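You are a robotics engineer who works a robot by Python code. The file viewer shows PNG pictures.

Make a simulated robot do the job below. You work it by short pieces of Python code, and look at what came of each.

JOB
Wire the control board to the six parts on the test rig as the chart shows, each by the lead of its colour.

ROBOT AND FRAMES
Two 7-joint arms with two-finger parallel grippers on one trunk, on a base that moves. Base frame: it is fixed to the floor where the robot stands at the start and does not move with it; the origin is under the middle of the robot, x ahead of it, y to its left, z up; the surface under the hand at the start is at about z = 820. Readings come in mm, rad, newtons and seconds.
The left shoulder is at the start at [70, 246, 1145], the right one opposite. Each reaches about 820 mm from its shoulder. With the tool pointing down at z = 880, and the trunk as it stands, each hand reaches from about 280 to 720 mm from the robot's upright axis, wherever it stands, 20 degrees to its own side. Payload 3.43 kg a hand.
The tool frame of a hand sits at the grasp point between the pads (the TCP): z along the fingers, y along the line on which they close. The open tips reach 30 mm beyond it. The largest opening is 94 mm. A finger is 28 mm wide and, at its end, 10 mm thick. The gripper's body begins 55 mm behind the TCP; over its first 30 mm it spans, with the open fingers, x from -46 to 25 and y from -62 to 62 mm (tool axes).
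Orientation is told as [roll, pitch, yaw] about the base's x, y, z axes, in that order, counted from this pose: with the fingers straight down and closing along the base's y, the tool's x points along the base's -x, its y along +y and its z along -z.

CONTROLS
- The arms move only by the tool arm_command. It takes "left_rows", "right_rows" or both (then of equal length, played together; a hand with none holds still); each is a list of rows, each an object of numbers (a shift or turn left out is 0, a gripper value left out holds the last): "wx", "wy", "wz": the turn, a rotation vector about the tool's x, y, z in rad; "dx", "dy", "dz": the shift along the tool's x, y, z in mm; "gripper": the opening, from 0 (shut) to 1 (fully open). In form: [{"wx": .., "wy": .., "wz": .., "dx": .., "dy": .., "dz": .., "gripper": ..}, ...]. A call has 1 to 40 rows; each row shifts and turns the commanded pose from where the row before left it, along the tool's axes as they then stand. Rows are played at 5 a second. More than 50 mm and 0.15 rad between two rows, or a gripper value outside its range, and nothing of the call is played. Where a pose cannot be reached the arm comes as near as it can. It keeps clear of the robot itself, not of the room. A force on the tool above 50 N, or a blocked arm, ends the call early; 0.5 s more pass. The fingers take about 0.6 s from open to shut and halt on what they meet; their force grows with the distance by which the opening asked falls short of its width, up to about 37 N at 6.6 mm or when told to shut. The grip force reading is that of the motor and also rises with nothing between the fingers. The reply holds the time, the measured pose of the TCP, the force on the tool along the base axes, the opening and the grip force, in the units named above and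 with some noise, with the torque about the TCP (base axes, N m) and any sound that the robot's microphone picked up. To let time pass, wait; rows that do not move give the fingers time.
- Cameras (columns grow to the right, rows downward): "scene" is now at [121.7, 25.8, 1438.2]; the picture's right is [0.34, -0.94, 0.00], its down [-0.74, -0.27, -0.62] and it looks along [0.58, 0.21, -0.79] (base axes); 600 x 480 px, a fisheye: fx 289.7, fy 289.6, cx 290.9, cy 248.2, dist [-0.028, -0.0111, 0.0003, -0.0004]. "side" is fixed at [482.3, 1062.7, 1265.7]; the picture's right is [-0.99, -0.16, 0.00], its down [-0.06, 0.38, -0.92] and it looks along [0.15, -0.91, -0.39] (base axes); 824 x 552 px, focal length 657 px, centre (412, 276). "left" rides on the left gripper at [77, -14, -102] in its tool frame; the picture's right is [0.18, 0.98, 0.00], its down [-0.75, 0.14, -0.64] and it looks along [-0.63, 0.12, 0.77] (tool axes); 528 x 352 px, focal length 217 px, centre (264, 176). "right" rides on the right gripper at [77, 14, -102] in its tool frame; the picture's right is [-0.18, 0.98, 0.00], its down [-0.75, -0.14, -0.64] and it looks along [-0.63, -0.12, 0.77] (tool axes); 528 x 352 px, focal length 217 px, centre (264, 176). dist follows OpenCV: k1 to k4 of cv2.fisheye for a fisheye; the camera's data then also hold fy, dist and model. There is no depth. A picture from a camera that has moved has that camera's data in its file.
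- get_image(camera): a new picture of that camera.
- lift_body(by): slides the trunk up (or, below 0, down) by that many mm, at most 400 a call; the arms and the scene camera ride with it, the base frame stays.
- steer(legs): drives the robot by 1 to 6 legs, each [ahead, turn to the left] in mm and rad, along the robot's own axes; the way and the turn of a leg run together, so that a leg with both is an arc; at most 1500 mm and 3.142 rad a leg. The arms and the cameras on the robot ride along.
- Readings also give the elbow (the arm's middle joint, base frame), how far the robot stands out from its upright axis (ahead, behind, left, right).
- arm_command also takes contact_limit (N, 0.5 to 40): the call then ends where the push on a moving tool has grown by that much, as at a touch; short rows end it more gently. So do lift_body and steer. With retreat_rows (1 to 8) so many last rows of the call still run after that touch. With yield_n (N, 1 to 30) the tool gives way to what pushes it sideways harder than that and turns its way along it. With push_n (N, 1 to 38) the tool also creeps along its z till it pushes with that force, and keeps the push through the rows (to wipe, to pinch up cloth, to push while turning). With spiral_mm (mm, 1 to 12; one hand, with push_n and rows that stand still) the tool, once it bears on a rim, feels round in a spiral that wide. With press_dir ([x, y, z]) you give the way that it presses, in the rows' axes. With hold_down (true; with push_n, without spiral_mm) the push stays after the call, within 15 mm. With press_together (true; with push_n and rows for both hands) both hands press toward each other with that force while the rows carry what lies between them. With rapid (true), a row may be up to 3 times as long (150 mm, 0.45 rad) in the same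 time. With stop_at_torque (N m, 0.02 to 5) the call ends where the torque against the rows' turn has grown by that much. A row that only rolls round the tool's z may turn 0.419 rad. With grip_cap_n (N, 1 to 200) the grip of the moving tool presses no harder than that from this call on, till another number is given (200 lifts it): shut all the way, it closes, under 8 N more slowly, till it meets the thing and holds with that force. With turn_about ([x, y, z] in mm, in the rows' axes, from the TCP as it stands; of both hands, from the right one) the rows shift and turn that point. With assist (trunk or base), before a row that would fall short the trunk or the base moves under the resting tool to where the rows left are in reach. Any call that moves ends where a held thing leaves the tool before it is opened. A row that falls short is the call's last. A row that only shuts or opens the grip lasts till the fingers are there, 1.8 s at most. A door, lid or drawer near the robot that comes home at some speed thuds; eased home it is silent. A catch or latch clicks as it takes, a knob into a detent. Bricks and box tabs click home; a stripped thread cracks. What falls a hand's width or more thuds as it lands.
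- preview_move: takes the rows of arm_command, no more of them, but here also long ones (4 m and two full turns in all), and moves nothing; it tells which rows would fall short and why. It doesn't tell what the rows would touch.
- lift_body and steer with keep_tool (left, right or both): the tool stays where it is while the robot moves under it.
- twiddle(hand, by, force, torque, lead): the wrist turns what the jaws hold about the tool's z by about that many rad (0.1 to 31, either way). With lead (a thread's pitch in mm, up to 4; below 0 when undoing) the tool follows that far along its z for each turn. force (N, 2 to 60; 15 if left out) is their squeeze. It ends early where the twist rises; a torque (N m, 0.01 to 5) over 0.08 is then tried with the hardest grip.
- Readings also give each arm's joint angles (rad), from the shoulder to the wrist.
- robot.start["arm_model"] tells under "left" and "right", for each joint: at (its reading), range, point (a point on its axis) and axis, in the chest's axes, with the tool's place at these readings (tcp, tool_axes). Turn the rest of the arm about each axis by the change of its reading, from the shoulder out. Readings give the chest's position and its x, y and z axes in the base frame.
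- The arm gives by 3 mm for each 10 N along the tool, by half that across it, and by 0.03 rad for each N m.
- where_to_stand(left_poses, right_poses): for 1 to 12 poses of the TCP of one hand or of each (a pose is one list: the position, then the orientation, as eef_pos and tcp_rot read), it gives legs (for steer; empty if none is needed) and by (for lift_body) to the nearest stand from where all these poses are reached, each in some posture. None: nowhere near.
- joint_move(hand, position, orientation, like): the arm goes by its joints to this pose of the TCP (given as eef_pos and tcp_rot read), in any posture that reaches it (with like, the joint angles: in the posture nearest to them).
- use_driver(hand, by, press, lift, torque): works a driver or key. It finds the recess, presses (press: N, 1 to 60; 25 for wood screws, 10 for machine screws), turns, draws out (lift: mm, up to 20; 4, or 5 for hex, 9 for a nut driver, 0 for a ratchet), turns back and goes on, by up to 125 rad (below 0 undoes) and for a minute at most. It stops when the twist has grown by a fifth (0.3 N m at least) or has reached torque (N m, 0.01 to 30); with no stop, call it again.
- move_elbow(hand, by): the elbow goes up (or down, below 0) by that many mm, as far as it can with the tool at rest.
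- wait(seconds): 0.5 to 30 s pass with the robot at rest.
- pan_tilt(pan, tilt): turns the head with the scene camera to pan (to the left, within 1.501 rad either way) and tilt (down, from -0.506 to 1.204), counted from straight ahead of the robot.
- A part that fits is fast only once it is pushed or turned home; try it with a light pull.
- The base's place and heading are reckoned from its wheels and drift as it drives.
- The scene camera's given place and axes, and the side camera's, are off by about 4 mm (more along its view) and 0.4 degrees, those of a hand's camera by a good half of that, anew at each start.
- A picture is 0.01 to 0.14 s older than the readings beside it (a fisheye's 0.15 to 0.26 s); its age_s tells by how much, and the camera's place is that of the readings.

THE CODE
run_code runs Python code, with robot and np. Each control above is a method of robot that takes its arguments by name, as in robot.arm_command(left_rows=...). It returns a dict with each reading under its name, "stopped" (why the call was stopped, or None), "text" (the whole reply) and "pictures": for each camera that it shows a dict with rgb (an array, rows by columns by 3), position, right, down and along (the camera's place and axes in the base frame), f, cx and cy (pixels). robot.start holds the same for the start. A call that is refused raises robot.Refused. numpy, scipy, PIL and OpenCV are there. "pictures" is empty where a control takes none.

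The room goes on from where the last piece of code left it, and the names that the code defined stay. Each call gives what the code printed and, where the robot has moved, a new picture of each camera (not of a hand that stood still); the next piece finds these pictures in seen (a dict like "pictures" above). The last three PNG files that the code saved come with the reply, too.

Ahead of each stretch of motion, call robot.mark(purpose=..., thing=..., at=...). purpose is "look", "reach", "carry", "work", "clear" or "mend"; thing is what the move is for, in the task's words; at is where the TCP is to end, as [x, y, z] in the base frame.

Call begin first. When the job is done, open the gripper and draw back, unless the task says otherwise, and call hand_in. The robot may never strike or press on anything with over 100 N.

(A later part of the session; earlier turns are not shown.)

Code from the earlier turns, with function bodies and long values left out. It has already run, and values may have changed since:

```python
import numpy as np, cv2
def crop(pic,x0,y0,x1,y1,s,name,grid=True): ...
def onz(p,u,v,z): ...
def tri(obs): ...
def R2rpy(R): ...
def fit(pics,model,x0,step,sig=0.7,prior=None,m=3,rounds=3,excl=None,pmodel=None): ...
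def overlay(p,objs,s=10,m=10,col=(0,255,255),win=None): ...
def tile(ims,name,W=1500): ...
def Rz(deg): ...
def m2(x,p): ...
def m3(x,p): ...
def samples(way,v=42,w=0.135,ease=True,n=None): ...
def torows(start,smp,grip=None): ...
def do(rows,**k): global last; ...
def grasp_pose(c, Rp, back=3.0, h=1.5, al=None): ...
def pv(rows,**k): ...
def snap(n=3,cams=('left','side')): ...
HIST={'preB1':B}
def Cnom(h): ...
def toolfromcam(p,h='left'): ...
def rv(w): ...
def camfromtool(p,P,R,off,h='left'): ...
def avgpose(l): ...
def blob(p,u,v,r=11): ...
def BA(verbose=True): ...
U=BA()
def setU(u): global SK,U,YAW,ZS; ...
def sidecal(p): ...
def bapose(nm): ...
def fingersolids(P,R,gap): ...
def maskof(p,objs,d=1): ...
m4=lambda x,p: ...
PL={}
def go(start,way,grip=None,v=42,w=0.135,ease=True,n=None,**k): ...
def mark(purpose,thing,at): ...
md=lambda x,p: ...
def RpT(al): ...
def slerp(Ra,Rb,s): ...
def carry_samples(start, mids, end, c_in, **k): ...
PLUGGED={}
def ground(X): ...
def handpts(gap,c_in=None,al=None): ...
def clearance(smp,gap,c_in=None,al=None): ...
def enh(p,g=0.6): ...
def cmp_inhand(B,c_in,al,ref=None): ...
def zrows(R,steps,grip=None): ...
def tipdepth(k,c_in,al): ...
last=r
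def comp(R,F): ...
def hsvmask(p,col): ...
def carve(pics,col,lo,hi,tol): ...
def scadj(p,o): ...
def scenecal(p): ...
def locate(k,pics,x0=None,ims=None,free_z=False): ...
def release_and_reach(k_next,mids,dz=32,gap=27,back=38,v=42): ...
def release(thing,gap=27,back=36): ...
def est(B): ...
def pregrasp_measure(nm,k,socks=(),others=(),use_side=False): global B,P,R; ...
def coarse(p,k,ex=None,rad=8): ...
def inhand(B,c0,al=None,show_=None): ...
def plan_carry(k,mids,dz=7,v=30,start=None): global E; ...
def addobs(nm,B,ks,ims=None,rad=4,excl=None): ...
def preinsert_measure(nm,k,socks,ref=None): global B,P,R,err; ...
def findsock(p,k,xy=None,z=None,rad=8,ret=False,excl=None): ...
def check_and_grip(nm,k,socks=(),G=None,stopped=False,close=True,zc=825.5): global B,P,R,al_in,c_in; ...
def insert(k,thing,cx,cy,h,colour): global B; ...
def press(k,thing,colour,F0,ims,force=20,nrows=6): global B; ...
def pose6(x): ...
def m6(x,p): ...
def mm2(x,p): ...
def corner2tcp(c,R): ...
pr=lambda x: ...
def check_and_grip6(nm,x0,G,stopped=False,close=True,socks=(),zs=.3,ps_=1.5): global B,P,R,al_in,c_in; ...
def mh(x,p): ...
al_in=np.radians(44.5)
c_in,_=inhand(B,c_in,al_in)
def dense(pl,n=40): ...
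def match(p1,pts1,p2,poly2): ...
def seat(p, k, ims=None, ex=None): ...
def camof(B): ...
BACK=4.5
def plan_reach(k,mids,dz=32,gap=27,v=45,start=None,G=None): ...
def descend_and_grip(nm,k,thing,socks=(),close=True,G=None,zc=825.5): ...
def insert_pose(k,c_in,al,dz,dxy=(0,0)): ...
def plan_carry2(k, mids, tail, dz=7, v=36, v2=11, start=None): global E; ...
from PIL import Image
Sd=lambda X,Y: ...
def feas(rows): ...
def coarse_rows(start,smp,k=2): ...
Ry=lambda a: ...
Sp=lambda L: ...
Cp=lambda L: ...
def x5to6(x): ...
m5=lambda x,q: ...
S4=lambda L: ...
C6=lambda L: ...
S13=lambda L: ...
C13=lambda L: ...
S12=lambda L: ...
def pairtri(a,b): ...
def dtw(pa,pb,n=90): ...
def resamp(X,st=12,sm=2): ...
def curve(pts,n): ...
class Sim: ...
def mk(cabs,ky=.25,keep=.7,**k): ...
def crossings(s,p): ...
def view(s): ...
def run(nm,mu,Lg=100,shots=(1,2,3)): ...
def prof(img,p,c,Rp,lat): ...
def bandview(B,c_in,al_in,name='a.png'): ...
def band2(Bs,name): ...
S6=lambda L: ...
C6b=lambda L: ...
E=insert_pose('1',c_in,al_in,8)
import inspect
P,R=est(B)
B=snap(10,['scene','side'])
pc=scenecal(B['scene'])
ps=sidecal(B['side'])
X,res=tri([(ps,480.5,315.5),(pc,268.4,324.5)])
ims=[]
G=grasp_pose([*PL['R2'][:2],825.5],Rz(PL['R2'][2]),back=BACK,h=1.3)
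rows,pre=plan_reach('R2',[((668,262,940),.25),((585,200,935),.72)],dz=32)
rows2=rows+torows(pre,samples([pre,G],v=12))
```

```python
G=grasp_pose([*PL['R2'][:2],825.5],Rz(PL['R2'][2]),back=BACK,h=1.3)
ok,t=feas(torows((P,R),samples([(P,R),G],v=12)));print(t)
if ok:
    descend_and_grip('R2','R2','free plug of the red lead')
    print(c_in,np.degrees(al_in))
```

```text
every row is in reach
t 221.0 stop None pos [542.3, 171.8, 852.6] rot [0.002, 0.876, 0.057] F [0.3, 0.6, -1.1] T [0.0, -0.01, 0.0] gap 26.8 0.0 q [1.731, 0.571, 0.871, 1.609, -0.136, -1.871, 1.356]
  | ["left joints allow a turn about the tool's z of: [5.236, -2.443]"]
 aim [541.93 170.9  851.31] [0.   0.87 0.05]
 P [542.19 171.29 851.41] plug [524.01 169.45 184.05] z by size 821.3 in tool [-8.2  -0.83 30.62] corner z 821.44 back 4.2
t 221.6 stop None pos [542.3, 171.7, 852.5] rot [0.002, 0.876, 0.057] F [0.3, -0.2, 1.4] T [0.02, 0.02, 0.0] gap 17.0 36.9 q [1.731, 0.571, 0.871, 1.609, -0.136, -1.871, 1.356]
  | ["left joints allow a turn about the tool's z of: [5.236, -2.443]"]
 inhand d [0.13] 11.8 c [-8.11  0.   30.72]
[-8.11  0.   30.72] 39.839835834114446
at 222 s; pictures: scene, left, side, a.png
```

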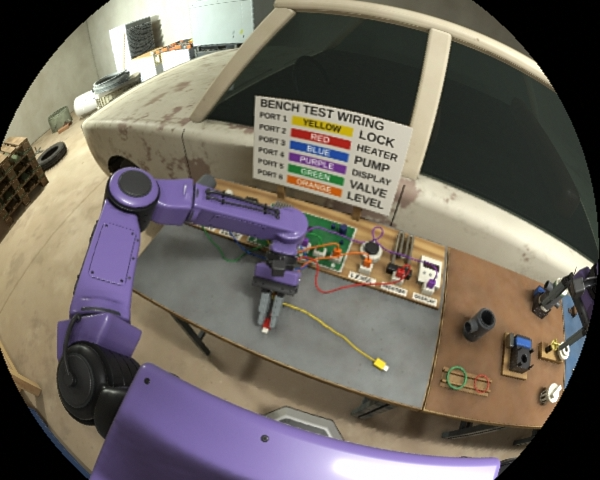

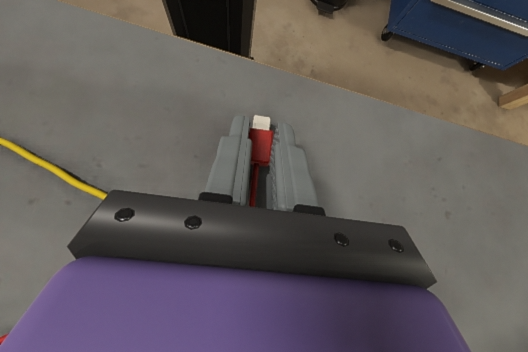

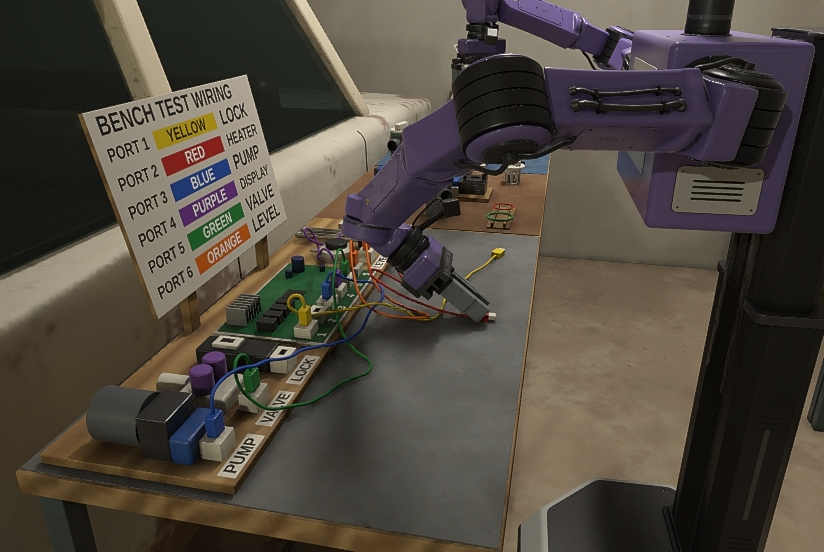

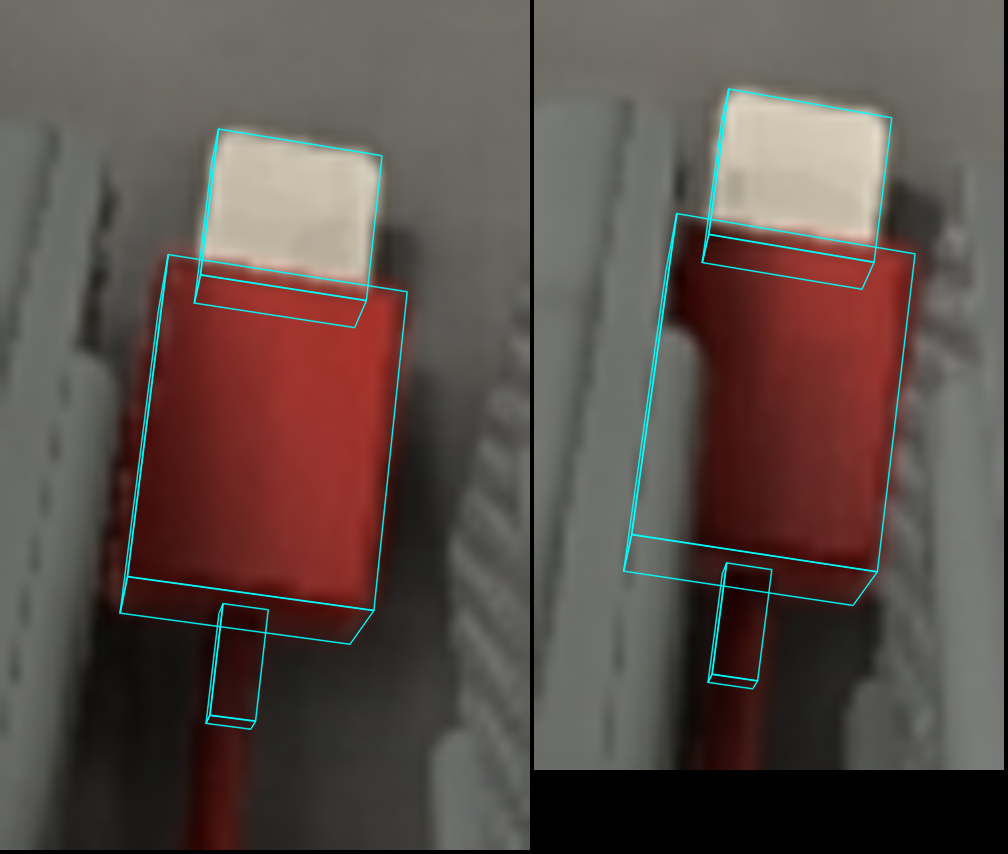

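```python
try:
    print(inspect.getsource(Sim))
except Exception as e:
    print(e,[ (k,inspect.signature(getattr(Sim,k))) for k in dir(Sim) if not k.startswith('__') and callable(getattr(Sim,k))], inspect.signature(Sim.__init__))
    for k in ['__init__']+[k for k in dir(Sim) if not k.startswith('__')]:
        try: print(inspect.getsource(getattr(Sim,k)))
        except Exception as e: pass
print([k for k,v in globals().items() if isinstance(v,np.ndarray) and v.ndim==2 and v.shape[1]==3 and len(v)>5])
H=HIST['rel1'];crop(H['scene'],240,205,450,345,8,'a.png')
B2=snap(8,['side']);crop(B2['side'],260,210,460,400,8,'b.png')
```

```text
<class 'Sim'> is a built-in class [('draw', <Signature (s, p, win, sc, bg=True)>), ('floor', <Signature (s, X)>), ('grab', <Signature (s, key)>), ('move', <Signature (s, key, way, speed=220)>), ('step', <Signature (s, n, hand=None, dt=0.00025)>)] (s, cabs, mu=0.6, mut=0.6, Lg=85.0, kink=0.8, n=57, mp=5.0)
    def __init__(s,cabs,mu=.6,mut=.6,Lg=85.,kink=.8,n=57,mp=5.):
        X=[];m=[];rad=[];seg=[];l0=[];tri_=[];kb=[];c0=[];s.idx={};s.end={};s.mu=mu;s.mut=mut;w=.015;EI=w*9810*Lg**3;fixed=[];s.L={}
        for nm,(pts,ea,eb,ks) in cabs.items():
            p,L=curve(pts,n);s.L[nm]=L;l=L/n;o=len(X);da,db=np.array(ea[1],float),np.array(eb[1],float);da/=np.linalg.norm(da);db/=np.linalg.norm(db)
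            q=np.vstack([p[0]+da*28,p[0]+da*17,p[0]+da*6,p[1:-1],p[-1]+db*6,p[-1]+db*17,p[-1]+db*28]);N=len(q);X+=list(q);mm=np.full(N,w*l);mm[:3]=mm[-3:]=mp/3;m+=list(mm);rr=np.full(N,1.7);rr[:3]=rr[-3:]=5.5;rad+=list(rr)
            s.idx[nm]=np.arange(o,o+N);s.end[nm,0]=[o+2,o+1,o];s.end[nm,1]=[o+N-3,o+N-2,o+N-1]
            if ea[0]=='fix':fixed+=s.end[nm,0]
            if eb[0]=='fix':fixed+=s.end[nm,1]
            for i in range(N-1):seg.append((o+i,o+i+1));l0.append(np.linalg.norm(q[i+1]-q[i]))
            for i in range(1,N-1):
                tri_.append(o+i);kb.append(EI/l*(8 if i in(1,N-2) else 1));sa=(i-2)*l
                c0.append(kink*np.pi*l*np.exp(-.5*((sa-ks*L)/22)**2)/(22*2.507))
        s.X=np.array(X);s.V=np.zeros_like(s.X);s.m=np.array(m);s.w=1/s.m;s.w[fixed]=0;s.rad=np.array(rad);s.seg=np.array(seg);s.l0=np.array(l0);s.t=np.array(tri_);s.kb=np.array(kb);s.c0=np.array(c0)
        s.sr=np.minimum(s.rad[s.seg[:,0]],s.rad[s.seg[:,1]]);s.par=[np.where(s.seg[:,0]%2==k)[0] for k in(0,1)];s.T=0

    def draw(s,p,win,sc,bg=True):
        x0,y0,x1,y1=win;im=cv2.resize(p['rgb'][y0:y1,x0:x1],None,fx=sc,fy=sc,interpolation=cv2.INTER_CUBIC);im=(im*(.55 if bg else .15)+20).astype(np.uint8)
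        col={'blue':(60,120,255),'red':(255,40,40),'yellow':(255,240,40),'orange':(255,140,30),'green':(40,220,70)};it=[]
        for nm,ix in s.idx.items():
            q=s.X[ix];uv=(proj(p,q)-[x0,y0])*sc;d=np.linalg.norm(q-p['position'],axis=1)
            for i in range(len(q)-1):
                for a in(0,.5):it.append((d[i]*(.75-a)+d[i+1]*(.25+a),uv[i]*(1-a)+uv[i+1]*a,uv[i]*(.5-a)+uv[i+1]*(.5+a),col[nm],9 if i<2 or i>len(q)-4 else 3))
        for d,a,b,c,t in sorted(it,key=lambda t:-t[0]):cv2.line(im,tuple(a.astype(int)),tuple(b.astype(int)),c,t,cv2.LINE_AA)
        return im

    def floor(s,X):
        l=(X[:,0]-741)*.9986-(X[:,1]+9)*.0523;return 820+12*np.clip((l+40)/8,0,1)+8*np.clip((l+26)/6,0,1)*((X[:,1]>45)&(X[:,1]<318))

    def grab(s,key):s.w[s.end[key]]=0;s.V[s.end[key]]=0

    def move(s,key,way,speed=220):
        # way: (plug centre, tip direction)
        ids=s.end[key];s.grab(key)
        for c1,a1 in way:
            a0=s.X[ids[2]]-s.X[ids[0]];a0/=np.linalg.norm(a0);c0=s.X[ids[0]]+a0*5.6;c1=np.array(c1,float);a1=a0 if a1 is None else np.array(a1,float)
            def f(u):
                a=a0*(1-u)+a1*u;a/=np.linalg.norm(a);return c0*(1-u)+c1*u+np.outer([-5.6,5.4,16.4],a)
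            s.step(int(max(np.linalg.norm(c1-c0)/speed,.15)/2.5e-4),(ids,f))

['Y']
at 222 s; pictures: a.png, b.png
```

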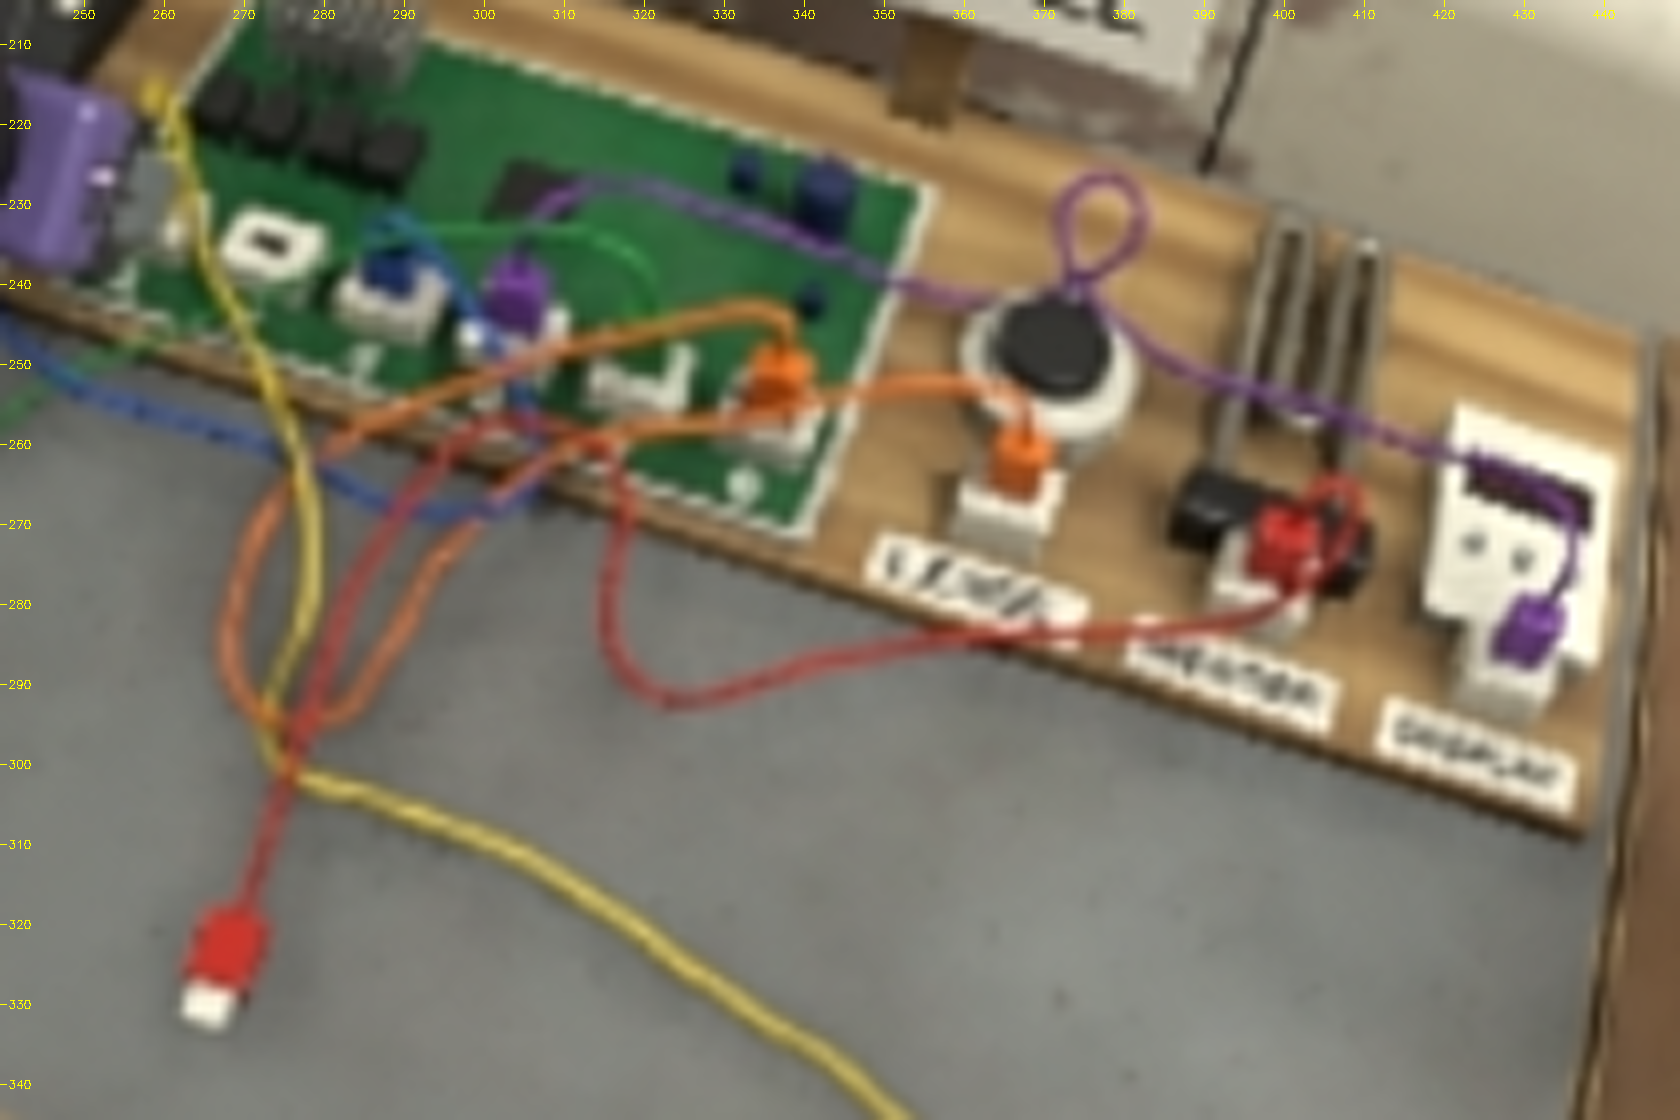

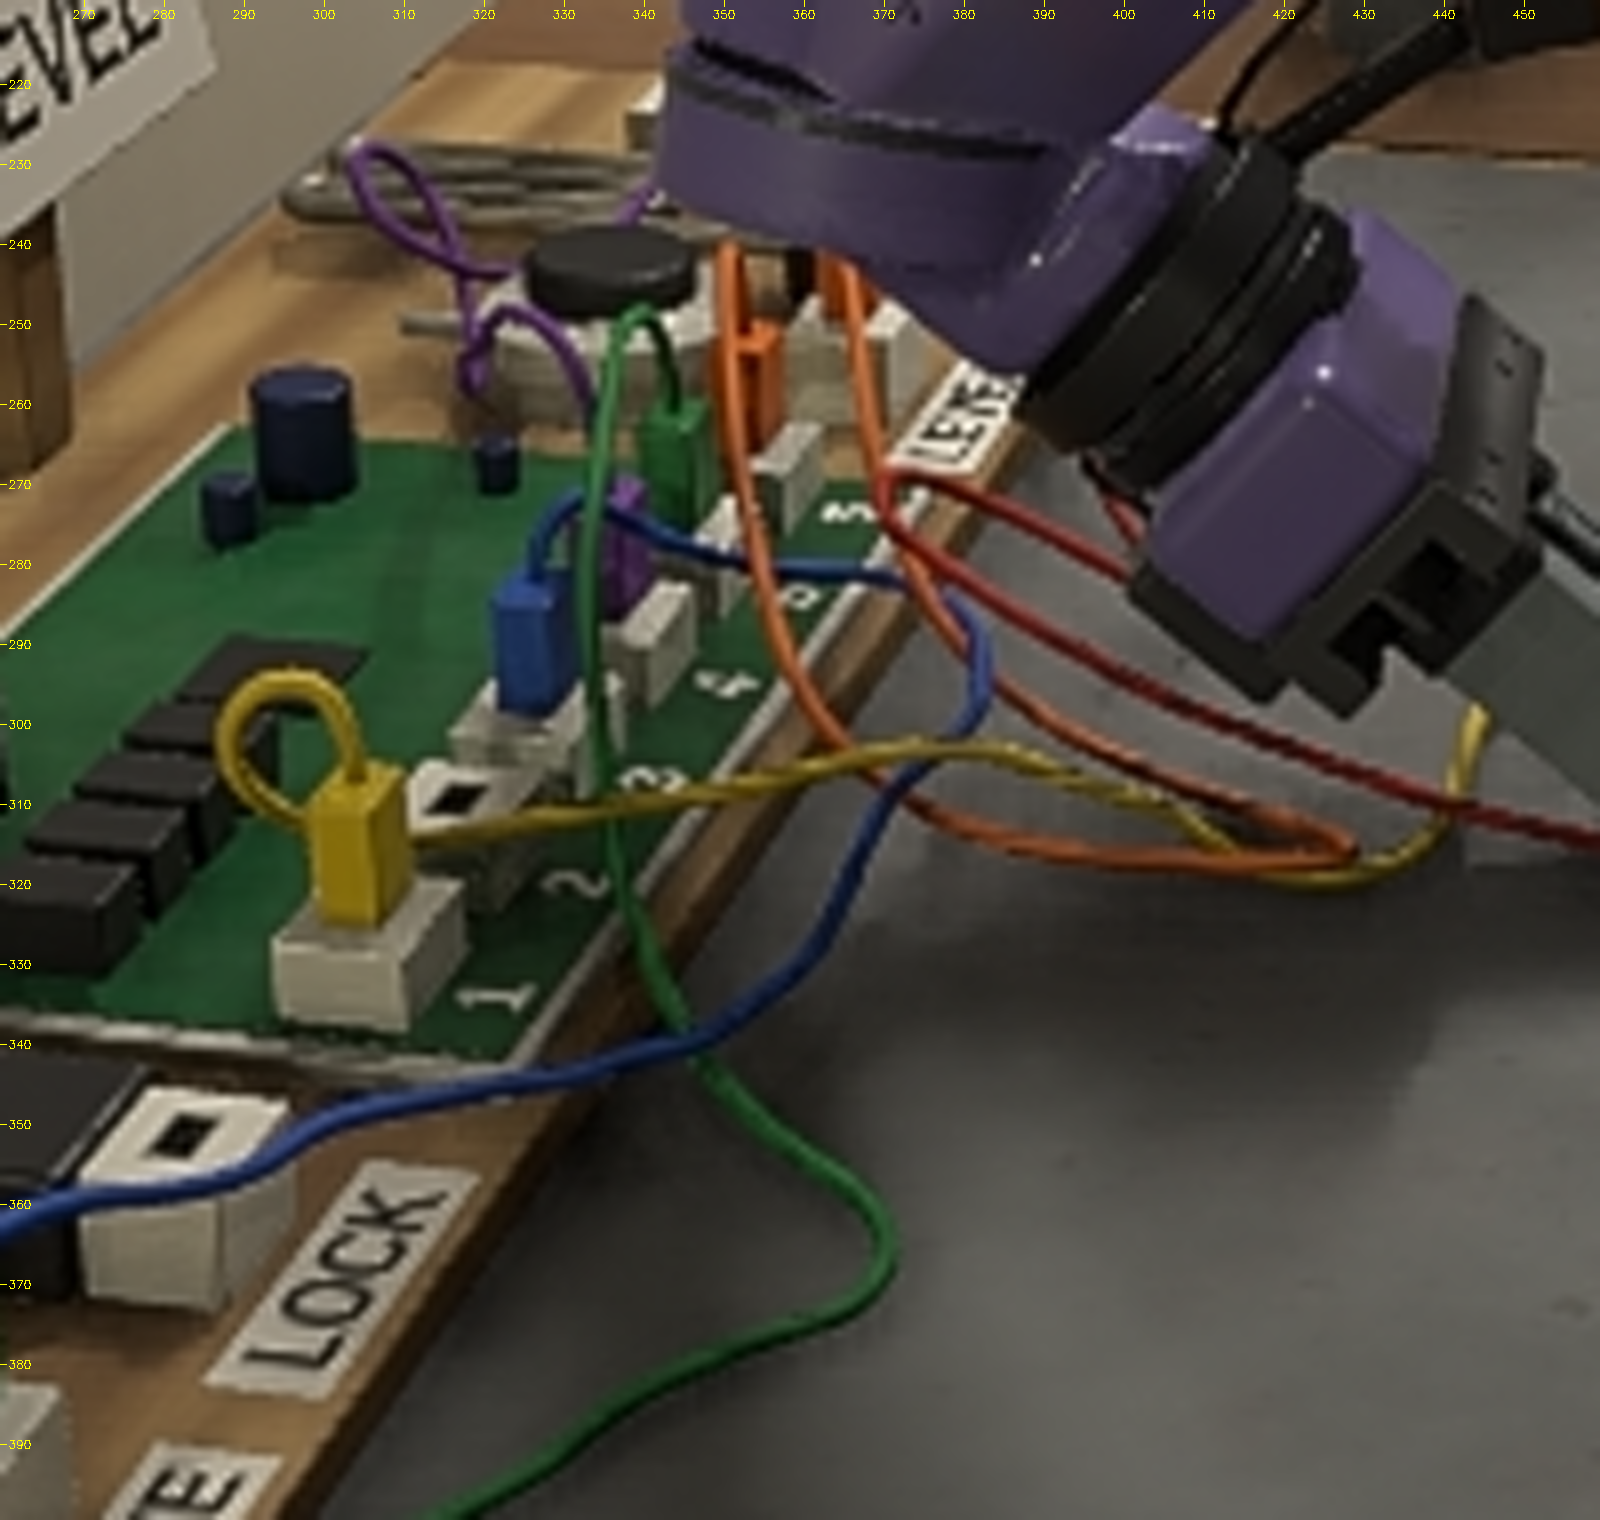

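```python
rows=plan_carry2('2',[((560,222,888),.24),((640,264,928),.62),((722,258,938),.94)],[np.array(t,float) for t in [(10,1,40),(8,1,22),(3,0,9)]],dz=7)
ok,t=feas(rows)
if ok and len(rows)<=40:
    mark('carry','red lead to port 2',E[0]);r=do(rows)
    preinsert_measure('i2','2',['2','1','LOCK'])
    Image.fromarray(cv2.resize(B['left']['rgb'],None,fx=3,fy=3,interpolation=cv2.INTER_CUBIC)).save('b.png')
    crop(B['side'],260,210,460,400,7,'c.png')
```

```text
fing [11, 32, 50, 64, 77, 88, 97, 102, 103, 103, 103, 90, 66, 56, 46, 36, 29, 22, 21]
  body [43, 73, 101, 125, 146, 164, 179, 185, 183, 179, 174, 165, 152, 146, 136, 126, 117, 109, 106]
  cam [148, 173, 192, 205, 215, 220, 220, 214, 201, 185, 168, 148, 130, 122, 112, 102, 93, 85, 82]
  plug [8, 27, 42, 52, 62, 70, 77, 81, 84, 87, 89, 74, 51, 34, 24, 18, 17, 9, 6]
19 every row is in reach [729.63 248.47 902.65] [755.01 247.1  883.59]
t 225.8 stop None pos [728.3, 247.5, 903.1] rot [0.003, -0.671, -0.052] F [-0.4, -0.4, -0.8] T [0.03, 0.02, -0.01] gap 17.0 37.1 q [1.874, 1.065, 0.97, 2.056, -2.004, -1.028, 1.532]
  | ["left joints allow a turn about the tool's z of: [5.76, -1.571]"]
 obs 2 [-0.08 -0.19] 16.8
 obs 1 [-1.08 -0.68] 10.6
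 obs LOCK [-0.24 -0.5 ] 10.7
 hp [ 0.2   0.41  0.41 -1.81 -0.12  1.04] L [-1.65  3.24  0.34] ZS 853.72
 tip-hole [-0.75 -0.66  8.02] tilt deg [-1.43  0.13] yaw err 0.25910722076023607
at 226 s; pictures: scene, left, side, a.png, b.png, c.png
```

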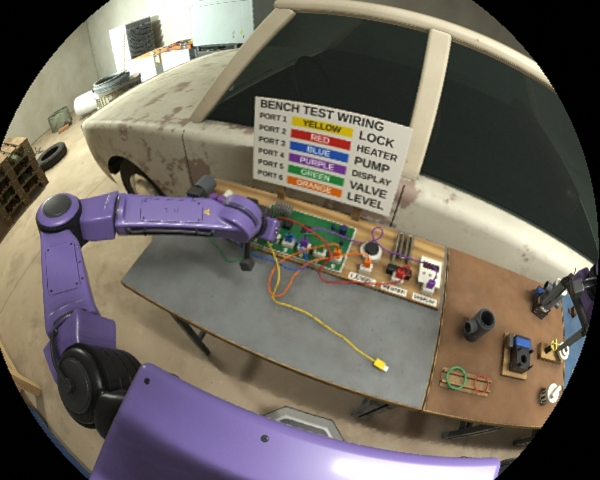

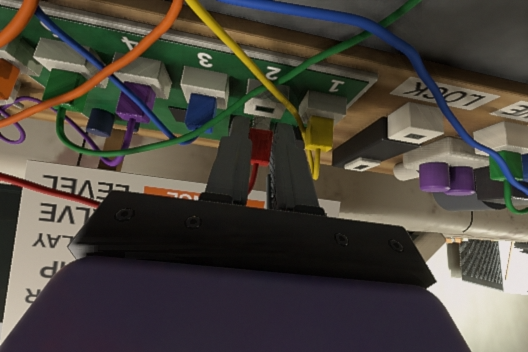

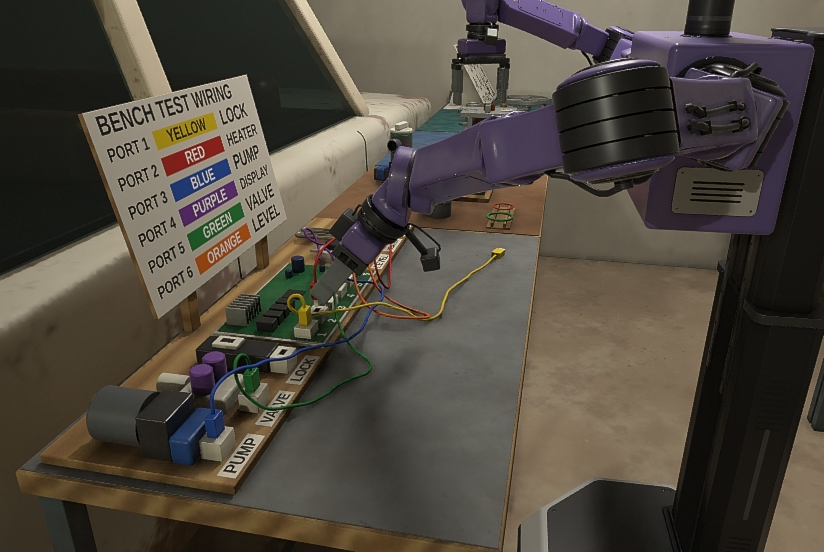

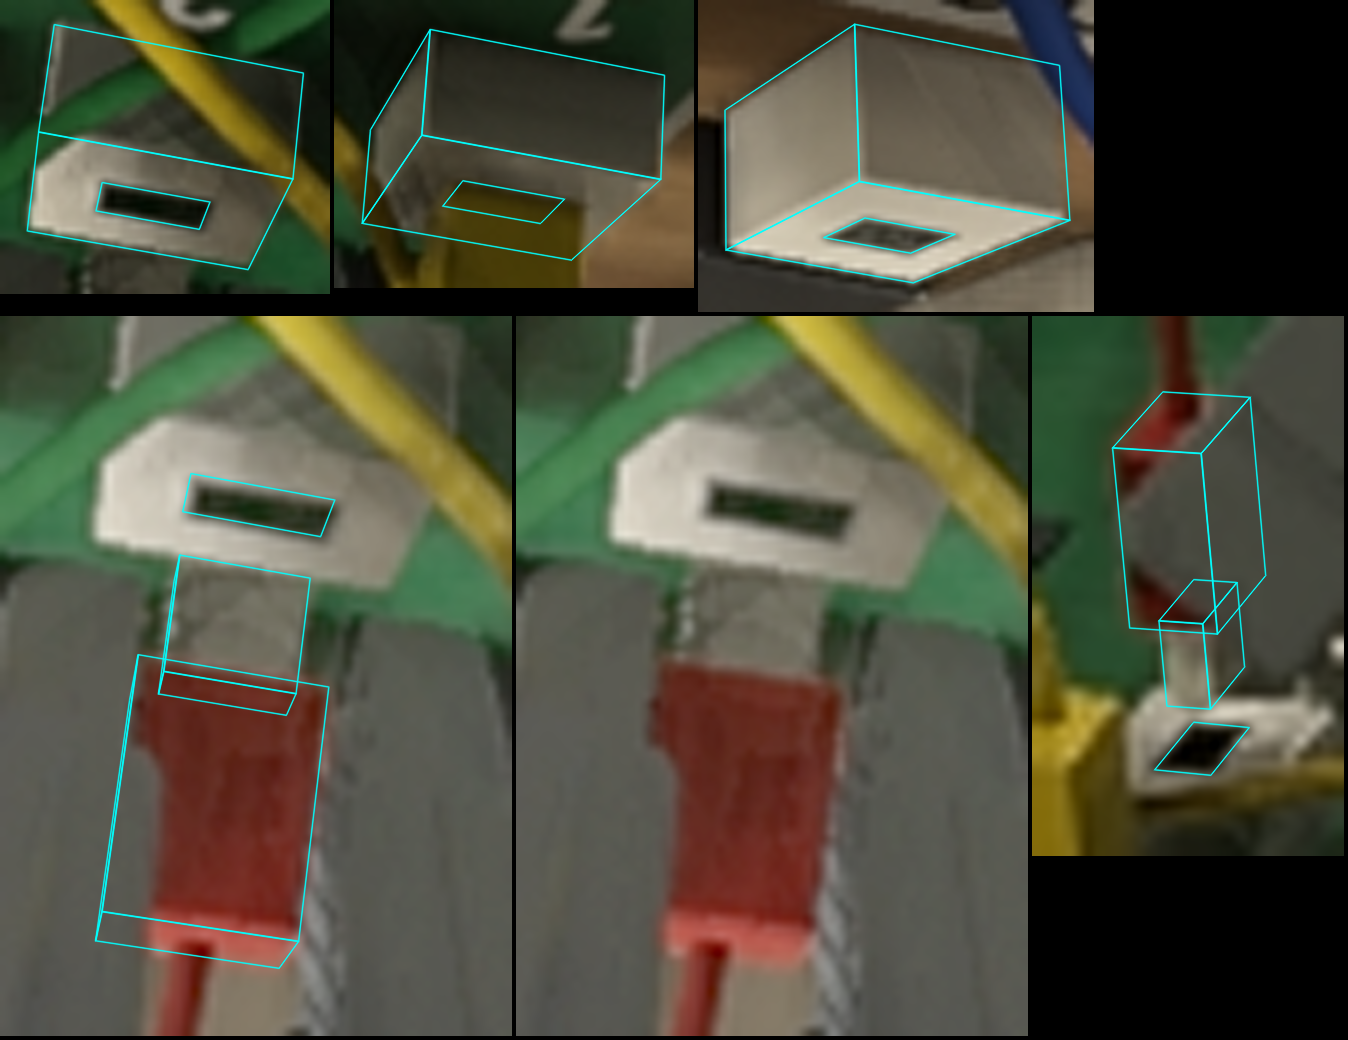

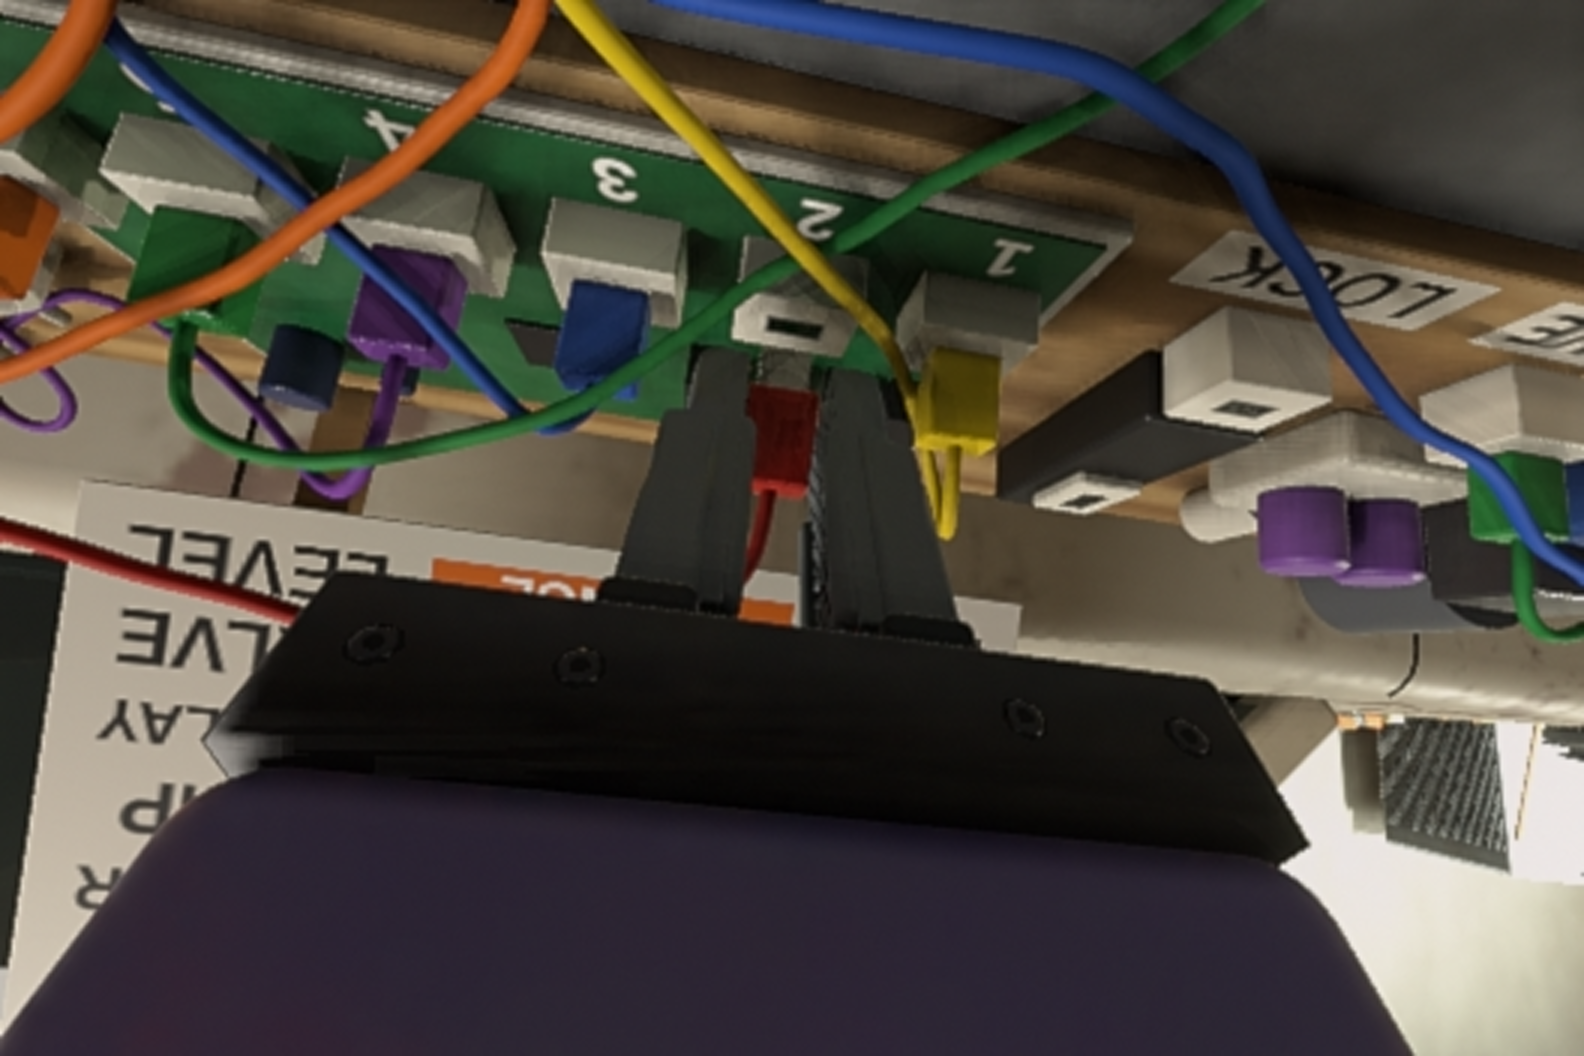

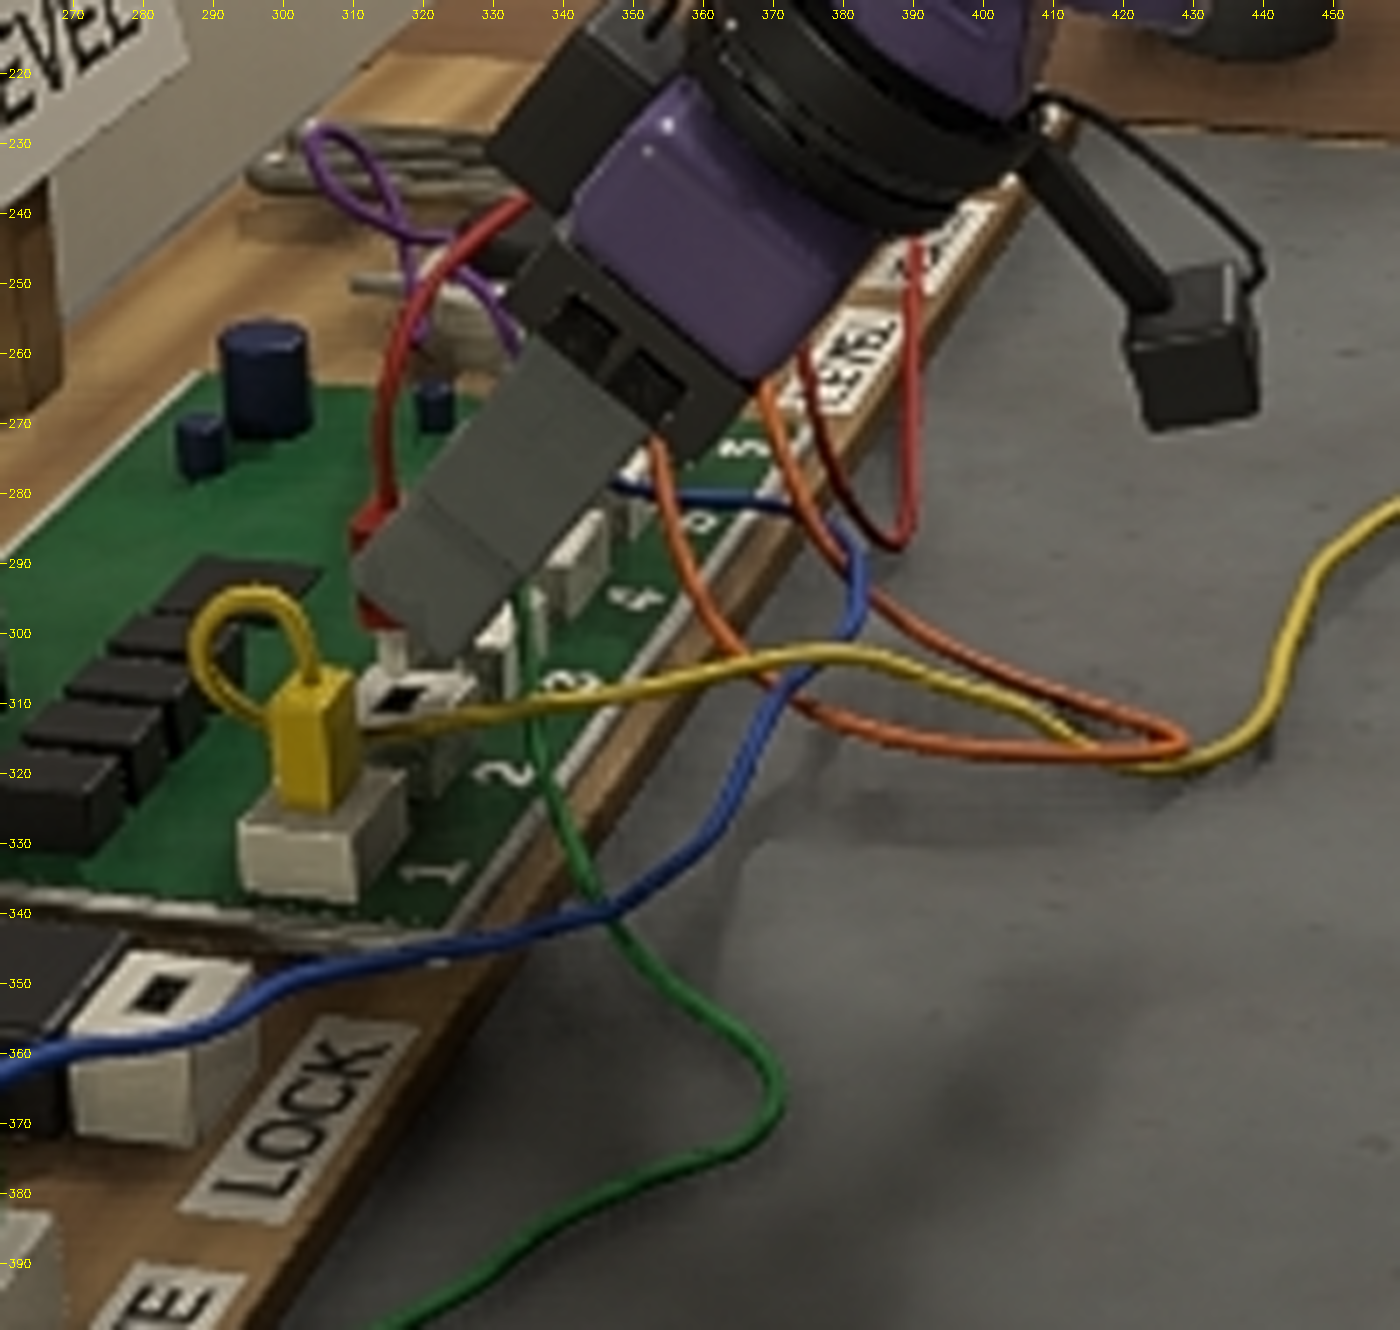

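```python
ok=insert('2','red lead to port 2',-err[0]+0.15,-err[1],err[2],'red');print(ok)
```

```text
t 227.2 stop None pos [730.5, 249.2, 889.5] rot [0.005, -0.674, -0.05] F [-0.7, 0.1, 3.6] T [0.01, -0.13, 0.06] gap 17.0 37.2 q [1.847, 1.054, 0.96, 2.039, -2.054, -1.002, 1.553]
  | ["left joints allow a turn about the tool's z of: [5.76, -1.571]"]
 depth 5.6 dF [-0.3  0.5  4.4]
t 228.7 stop None pos [729.3, 248.6, 884.4] rot [0.005, -0.69, -0.051] F [-2.9, 1.7, 16.4] T [0.04, -0.35, 0.03] gap 17.0 37.3 q [1.824, 1.051, 0.955, 2.035, -2.112, -0.986, 1.583]
  | ["left joints allow a turn about the tool's z of: [5.76, -1.571]", 'heard: snap']
 tip [  0.55   0.42 -10.7 ]
t 229.9 stop None pos [730.0, 249.3, 885.3] rot [-0.001, -0.669, -0.052] F [-0.8, -0.4, -3.1] T [0.02, 0.09, 0.0] gap 17.0 37.2 q [1.843, 1.051, 0.949, 2.035, -2.063, -0.986, 1.55]
  | ["left joints allow a turn about the tool's z of: [5.76, -1.571]"]
 tip [  0.36   0.86 -10.33] dF [-0.6 -0.2 -2.7]
True
at 230 s; pictures: scene, left, side, a.png
```

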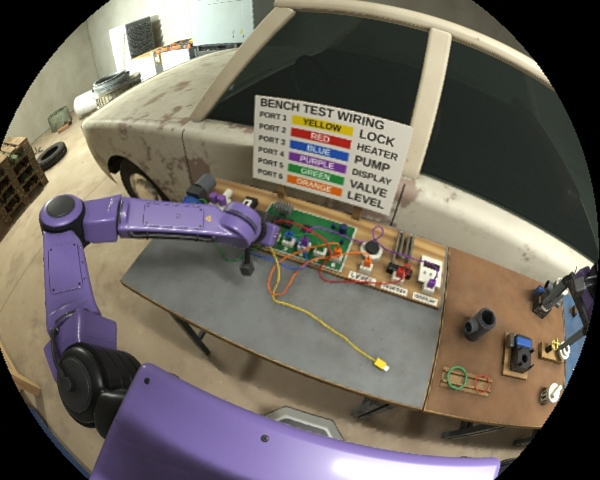

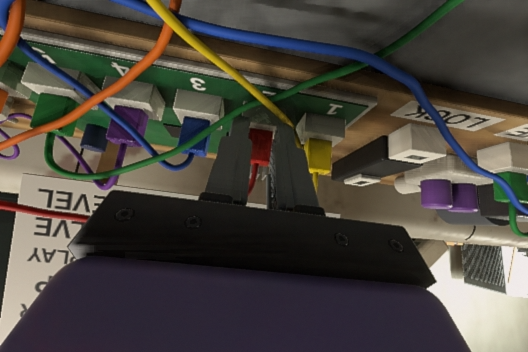

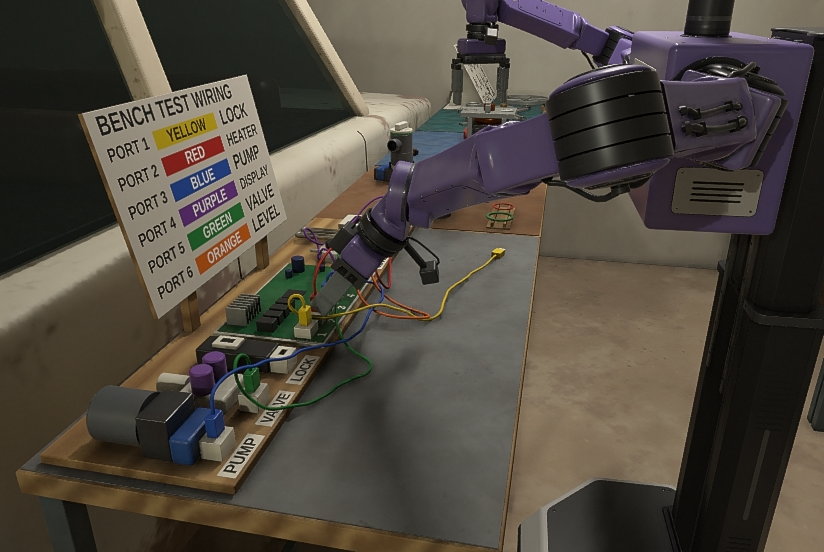

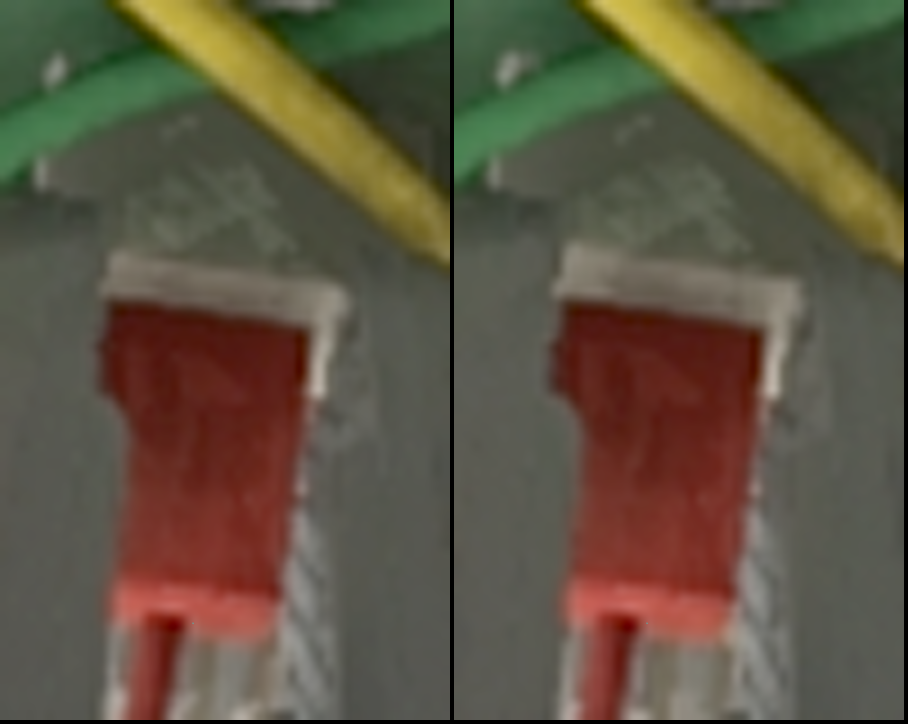

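```python
print(PLUGGED)
r=release('red lead at port 2')
B=snap(8,['scene','side','left']);HIST['rel2']=B
pc=scenecal(B['scene']);ps=sidecal(B['side']);P,R=est(B);pl=camfromtool(B['left'],P,R,U['L'])
ims=[];seat(pl,'2',ims);seat(ps,'2',ims)
print(onz(ps,497.5,253.5,825.5),onz(pc,380.5,364.2,825.5))
X=onz(pc,380.5,364.2,825.5)
xc,sd,e=fit([pc],m3,[X[0],X[1],-112],[1,1,3],0.8);print('scene',xc,sd,e);ims.append(overlay(pc,m3(xc,pc),14,6))
X=onz(ps,497.5,253.5,825.5)
xs,sd,e=fit([ps],m3,[X[0],X[1],xc[2]],[1,1,3],0.6);print('side',xs,sd,e);ims.append(overlay(ps,m3(xs,ps),16,6))
tile(ims,'a.png',1800)
Image.fromarray(cv2.resize(B['left']['rgb'],None,fx=3,fy=3,interpolation=cv2.INTER_CUBIC)).save('b.png')
crop(B['scene'],220,195,450,380,7,'c.png')
```

```text
{'3': 'blue', '6': 'orange', 'LEVEL': 'orange', 'HEATER': 'red', '4': 'purple', '5': 'green', 'DISPLAY': 'purple', 'VALVE': 'green', 'PUMP': 'blue', '1': 'yellow', '2': 'red'}
t 231.6 stop None pos [708.0, 251.6, 918.4] rot [0.005, -0.676, -0.057] F [-0.2, 0.0, -0.2] T [-0.01, 0.0, -0.02] gap 27.0 0.0 q [1.936, 1.14, 0.948, 2.152, -1.99, -1.073, 1.532]
  | ["left joints allow a turn about the tool's z of: [5.76, -1.396]"]
 seat 2 gap 1.44 off [ 0.18 -0.02 -0.38] 11.9
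 seat 2 gap -0.37 off [ 0.27 -0.2   0.54] 14.3
[510.12 -96.55 825.5 ] [ 517.68 -101.58  825.5 ]
scene [ 516.88  -99.19 -109.21] [0.11 0.15 0.56] 8.18117707847605
side [ 509.1   -95.29 -110.86] [0.13 0.25 0.53] 10.675139428843849
at 232 s; pictures: scene, left, side, a.png, b.png, c.png
```

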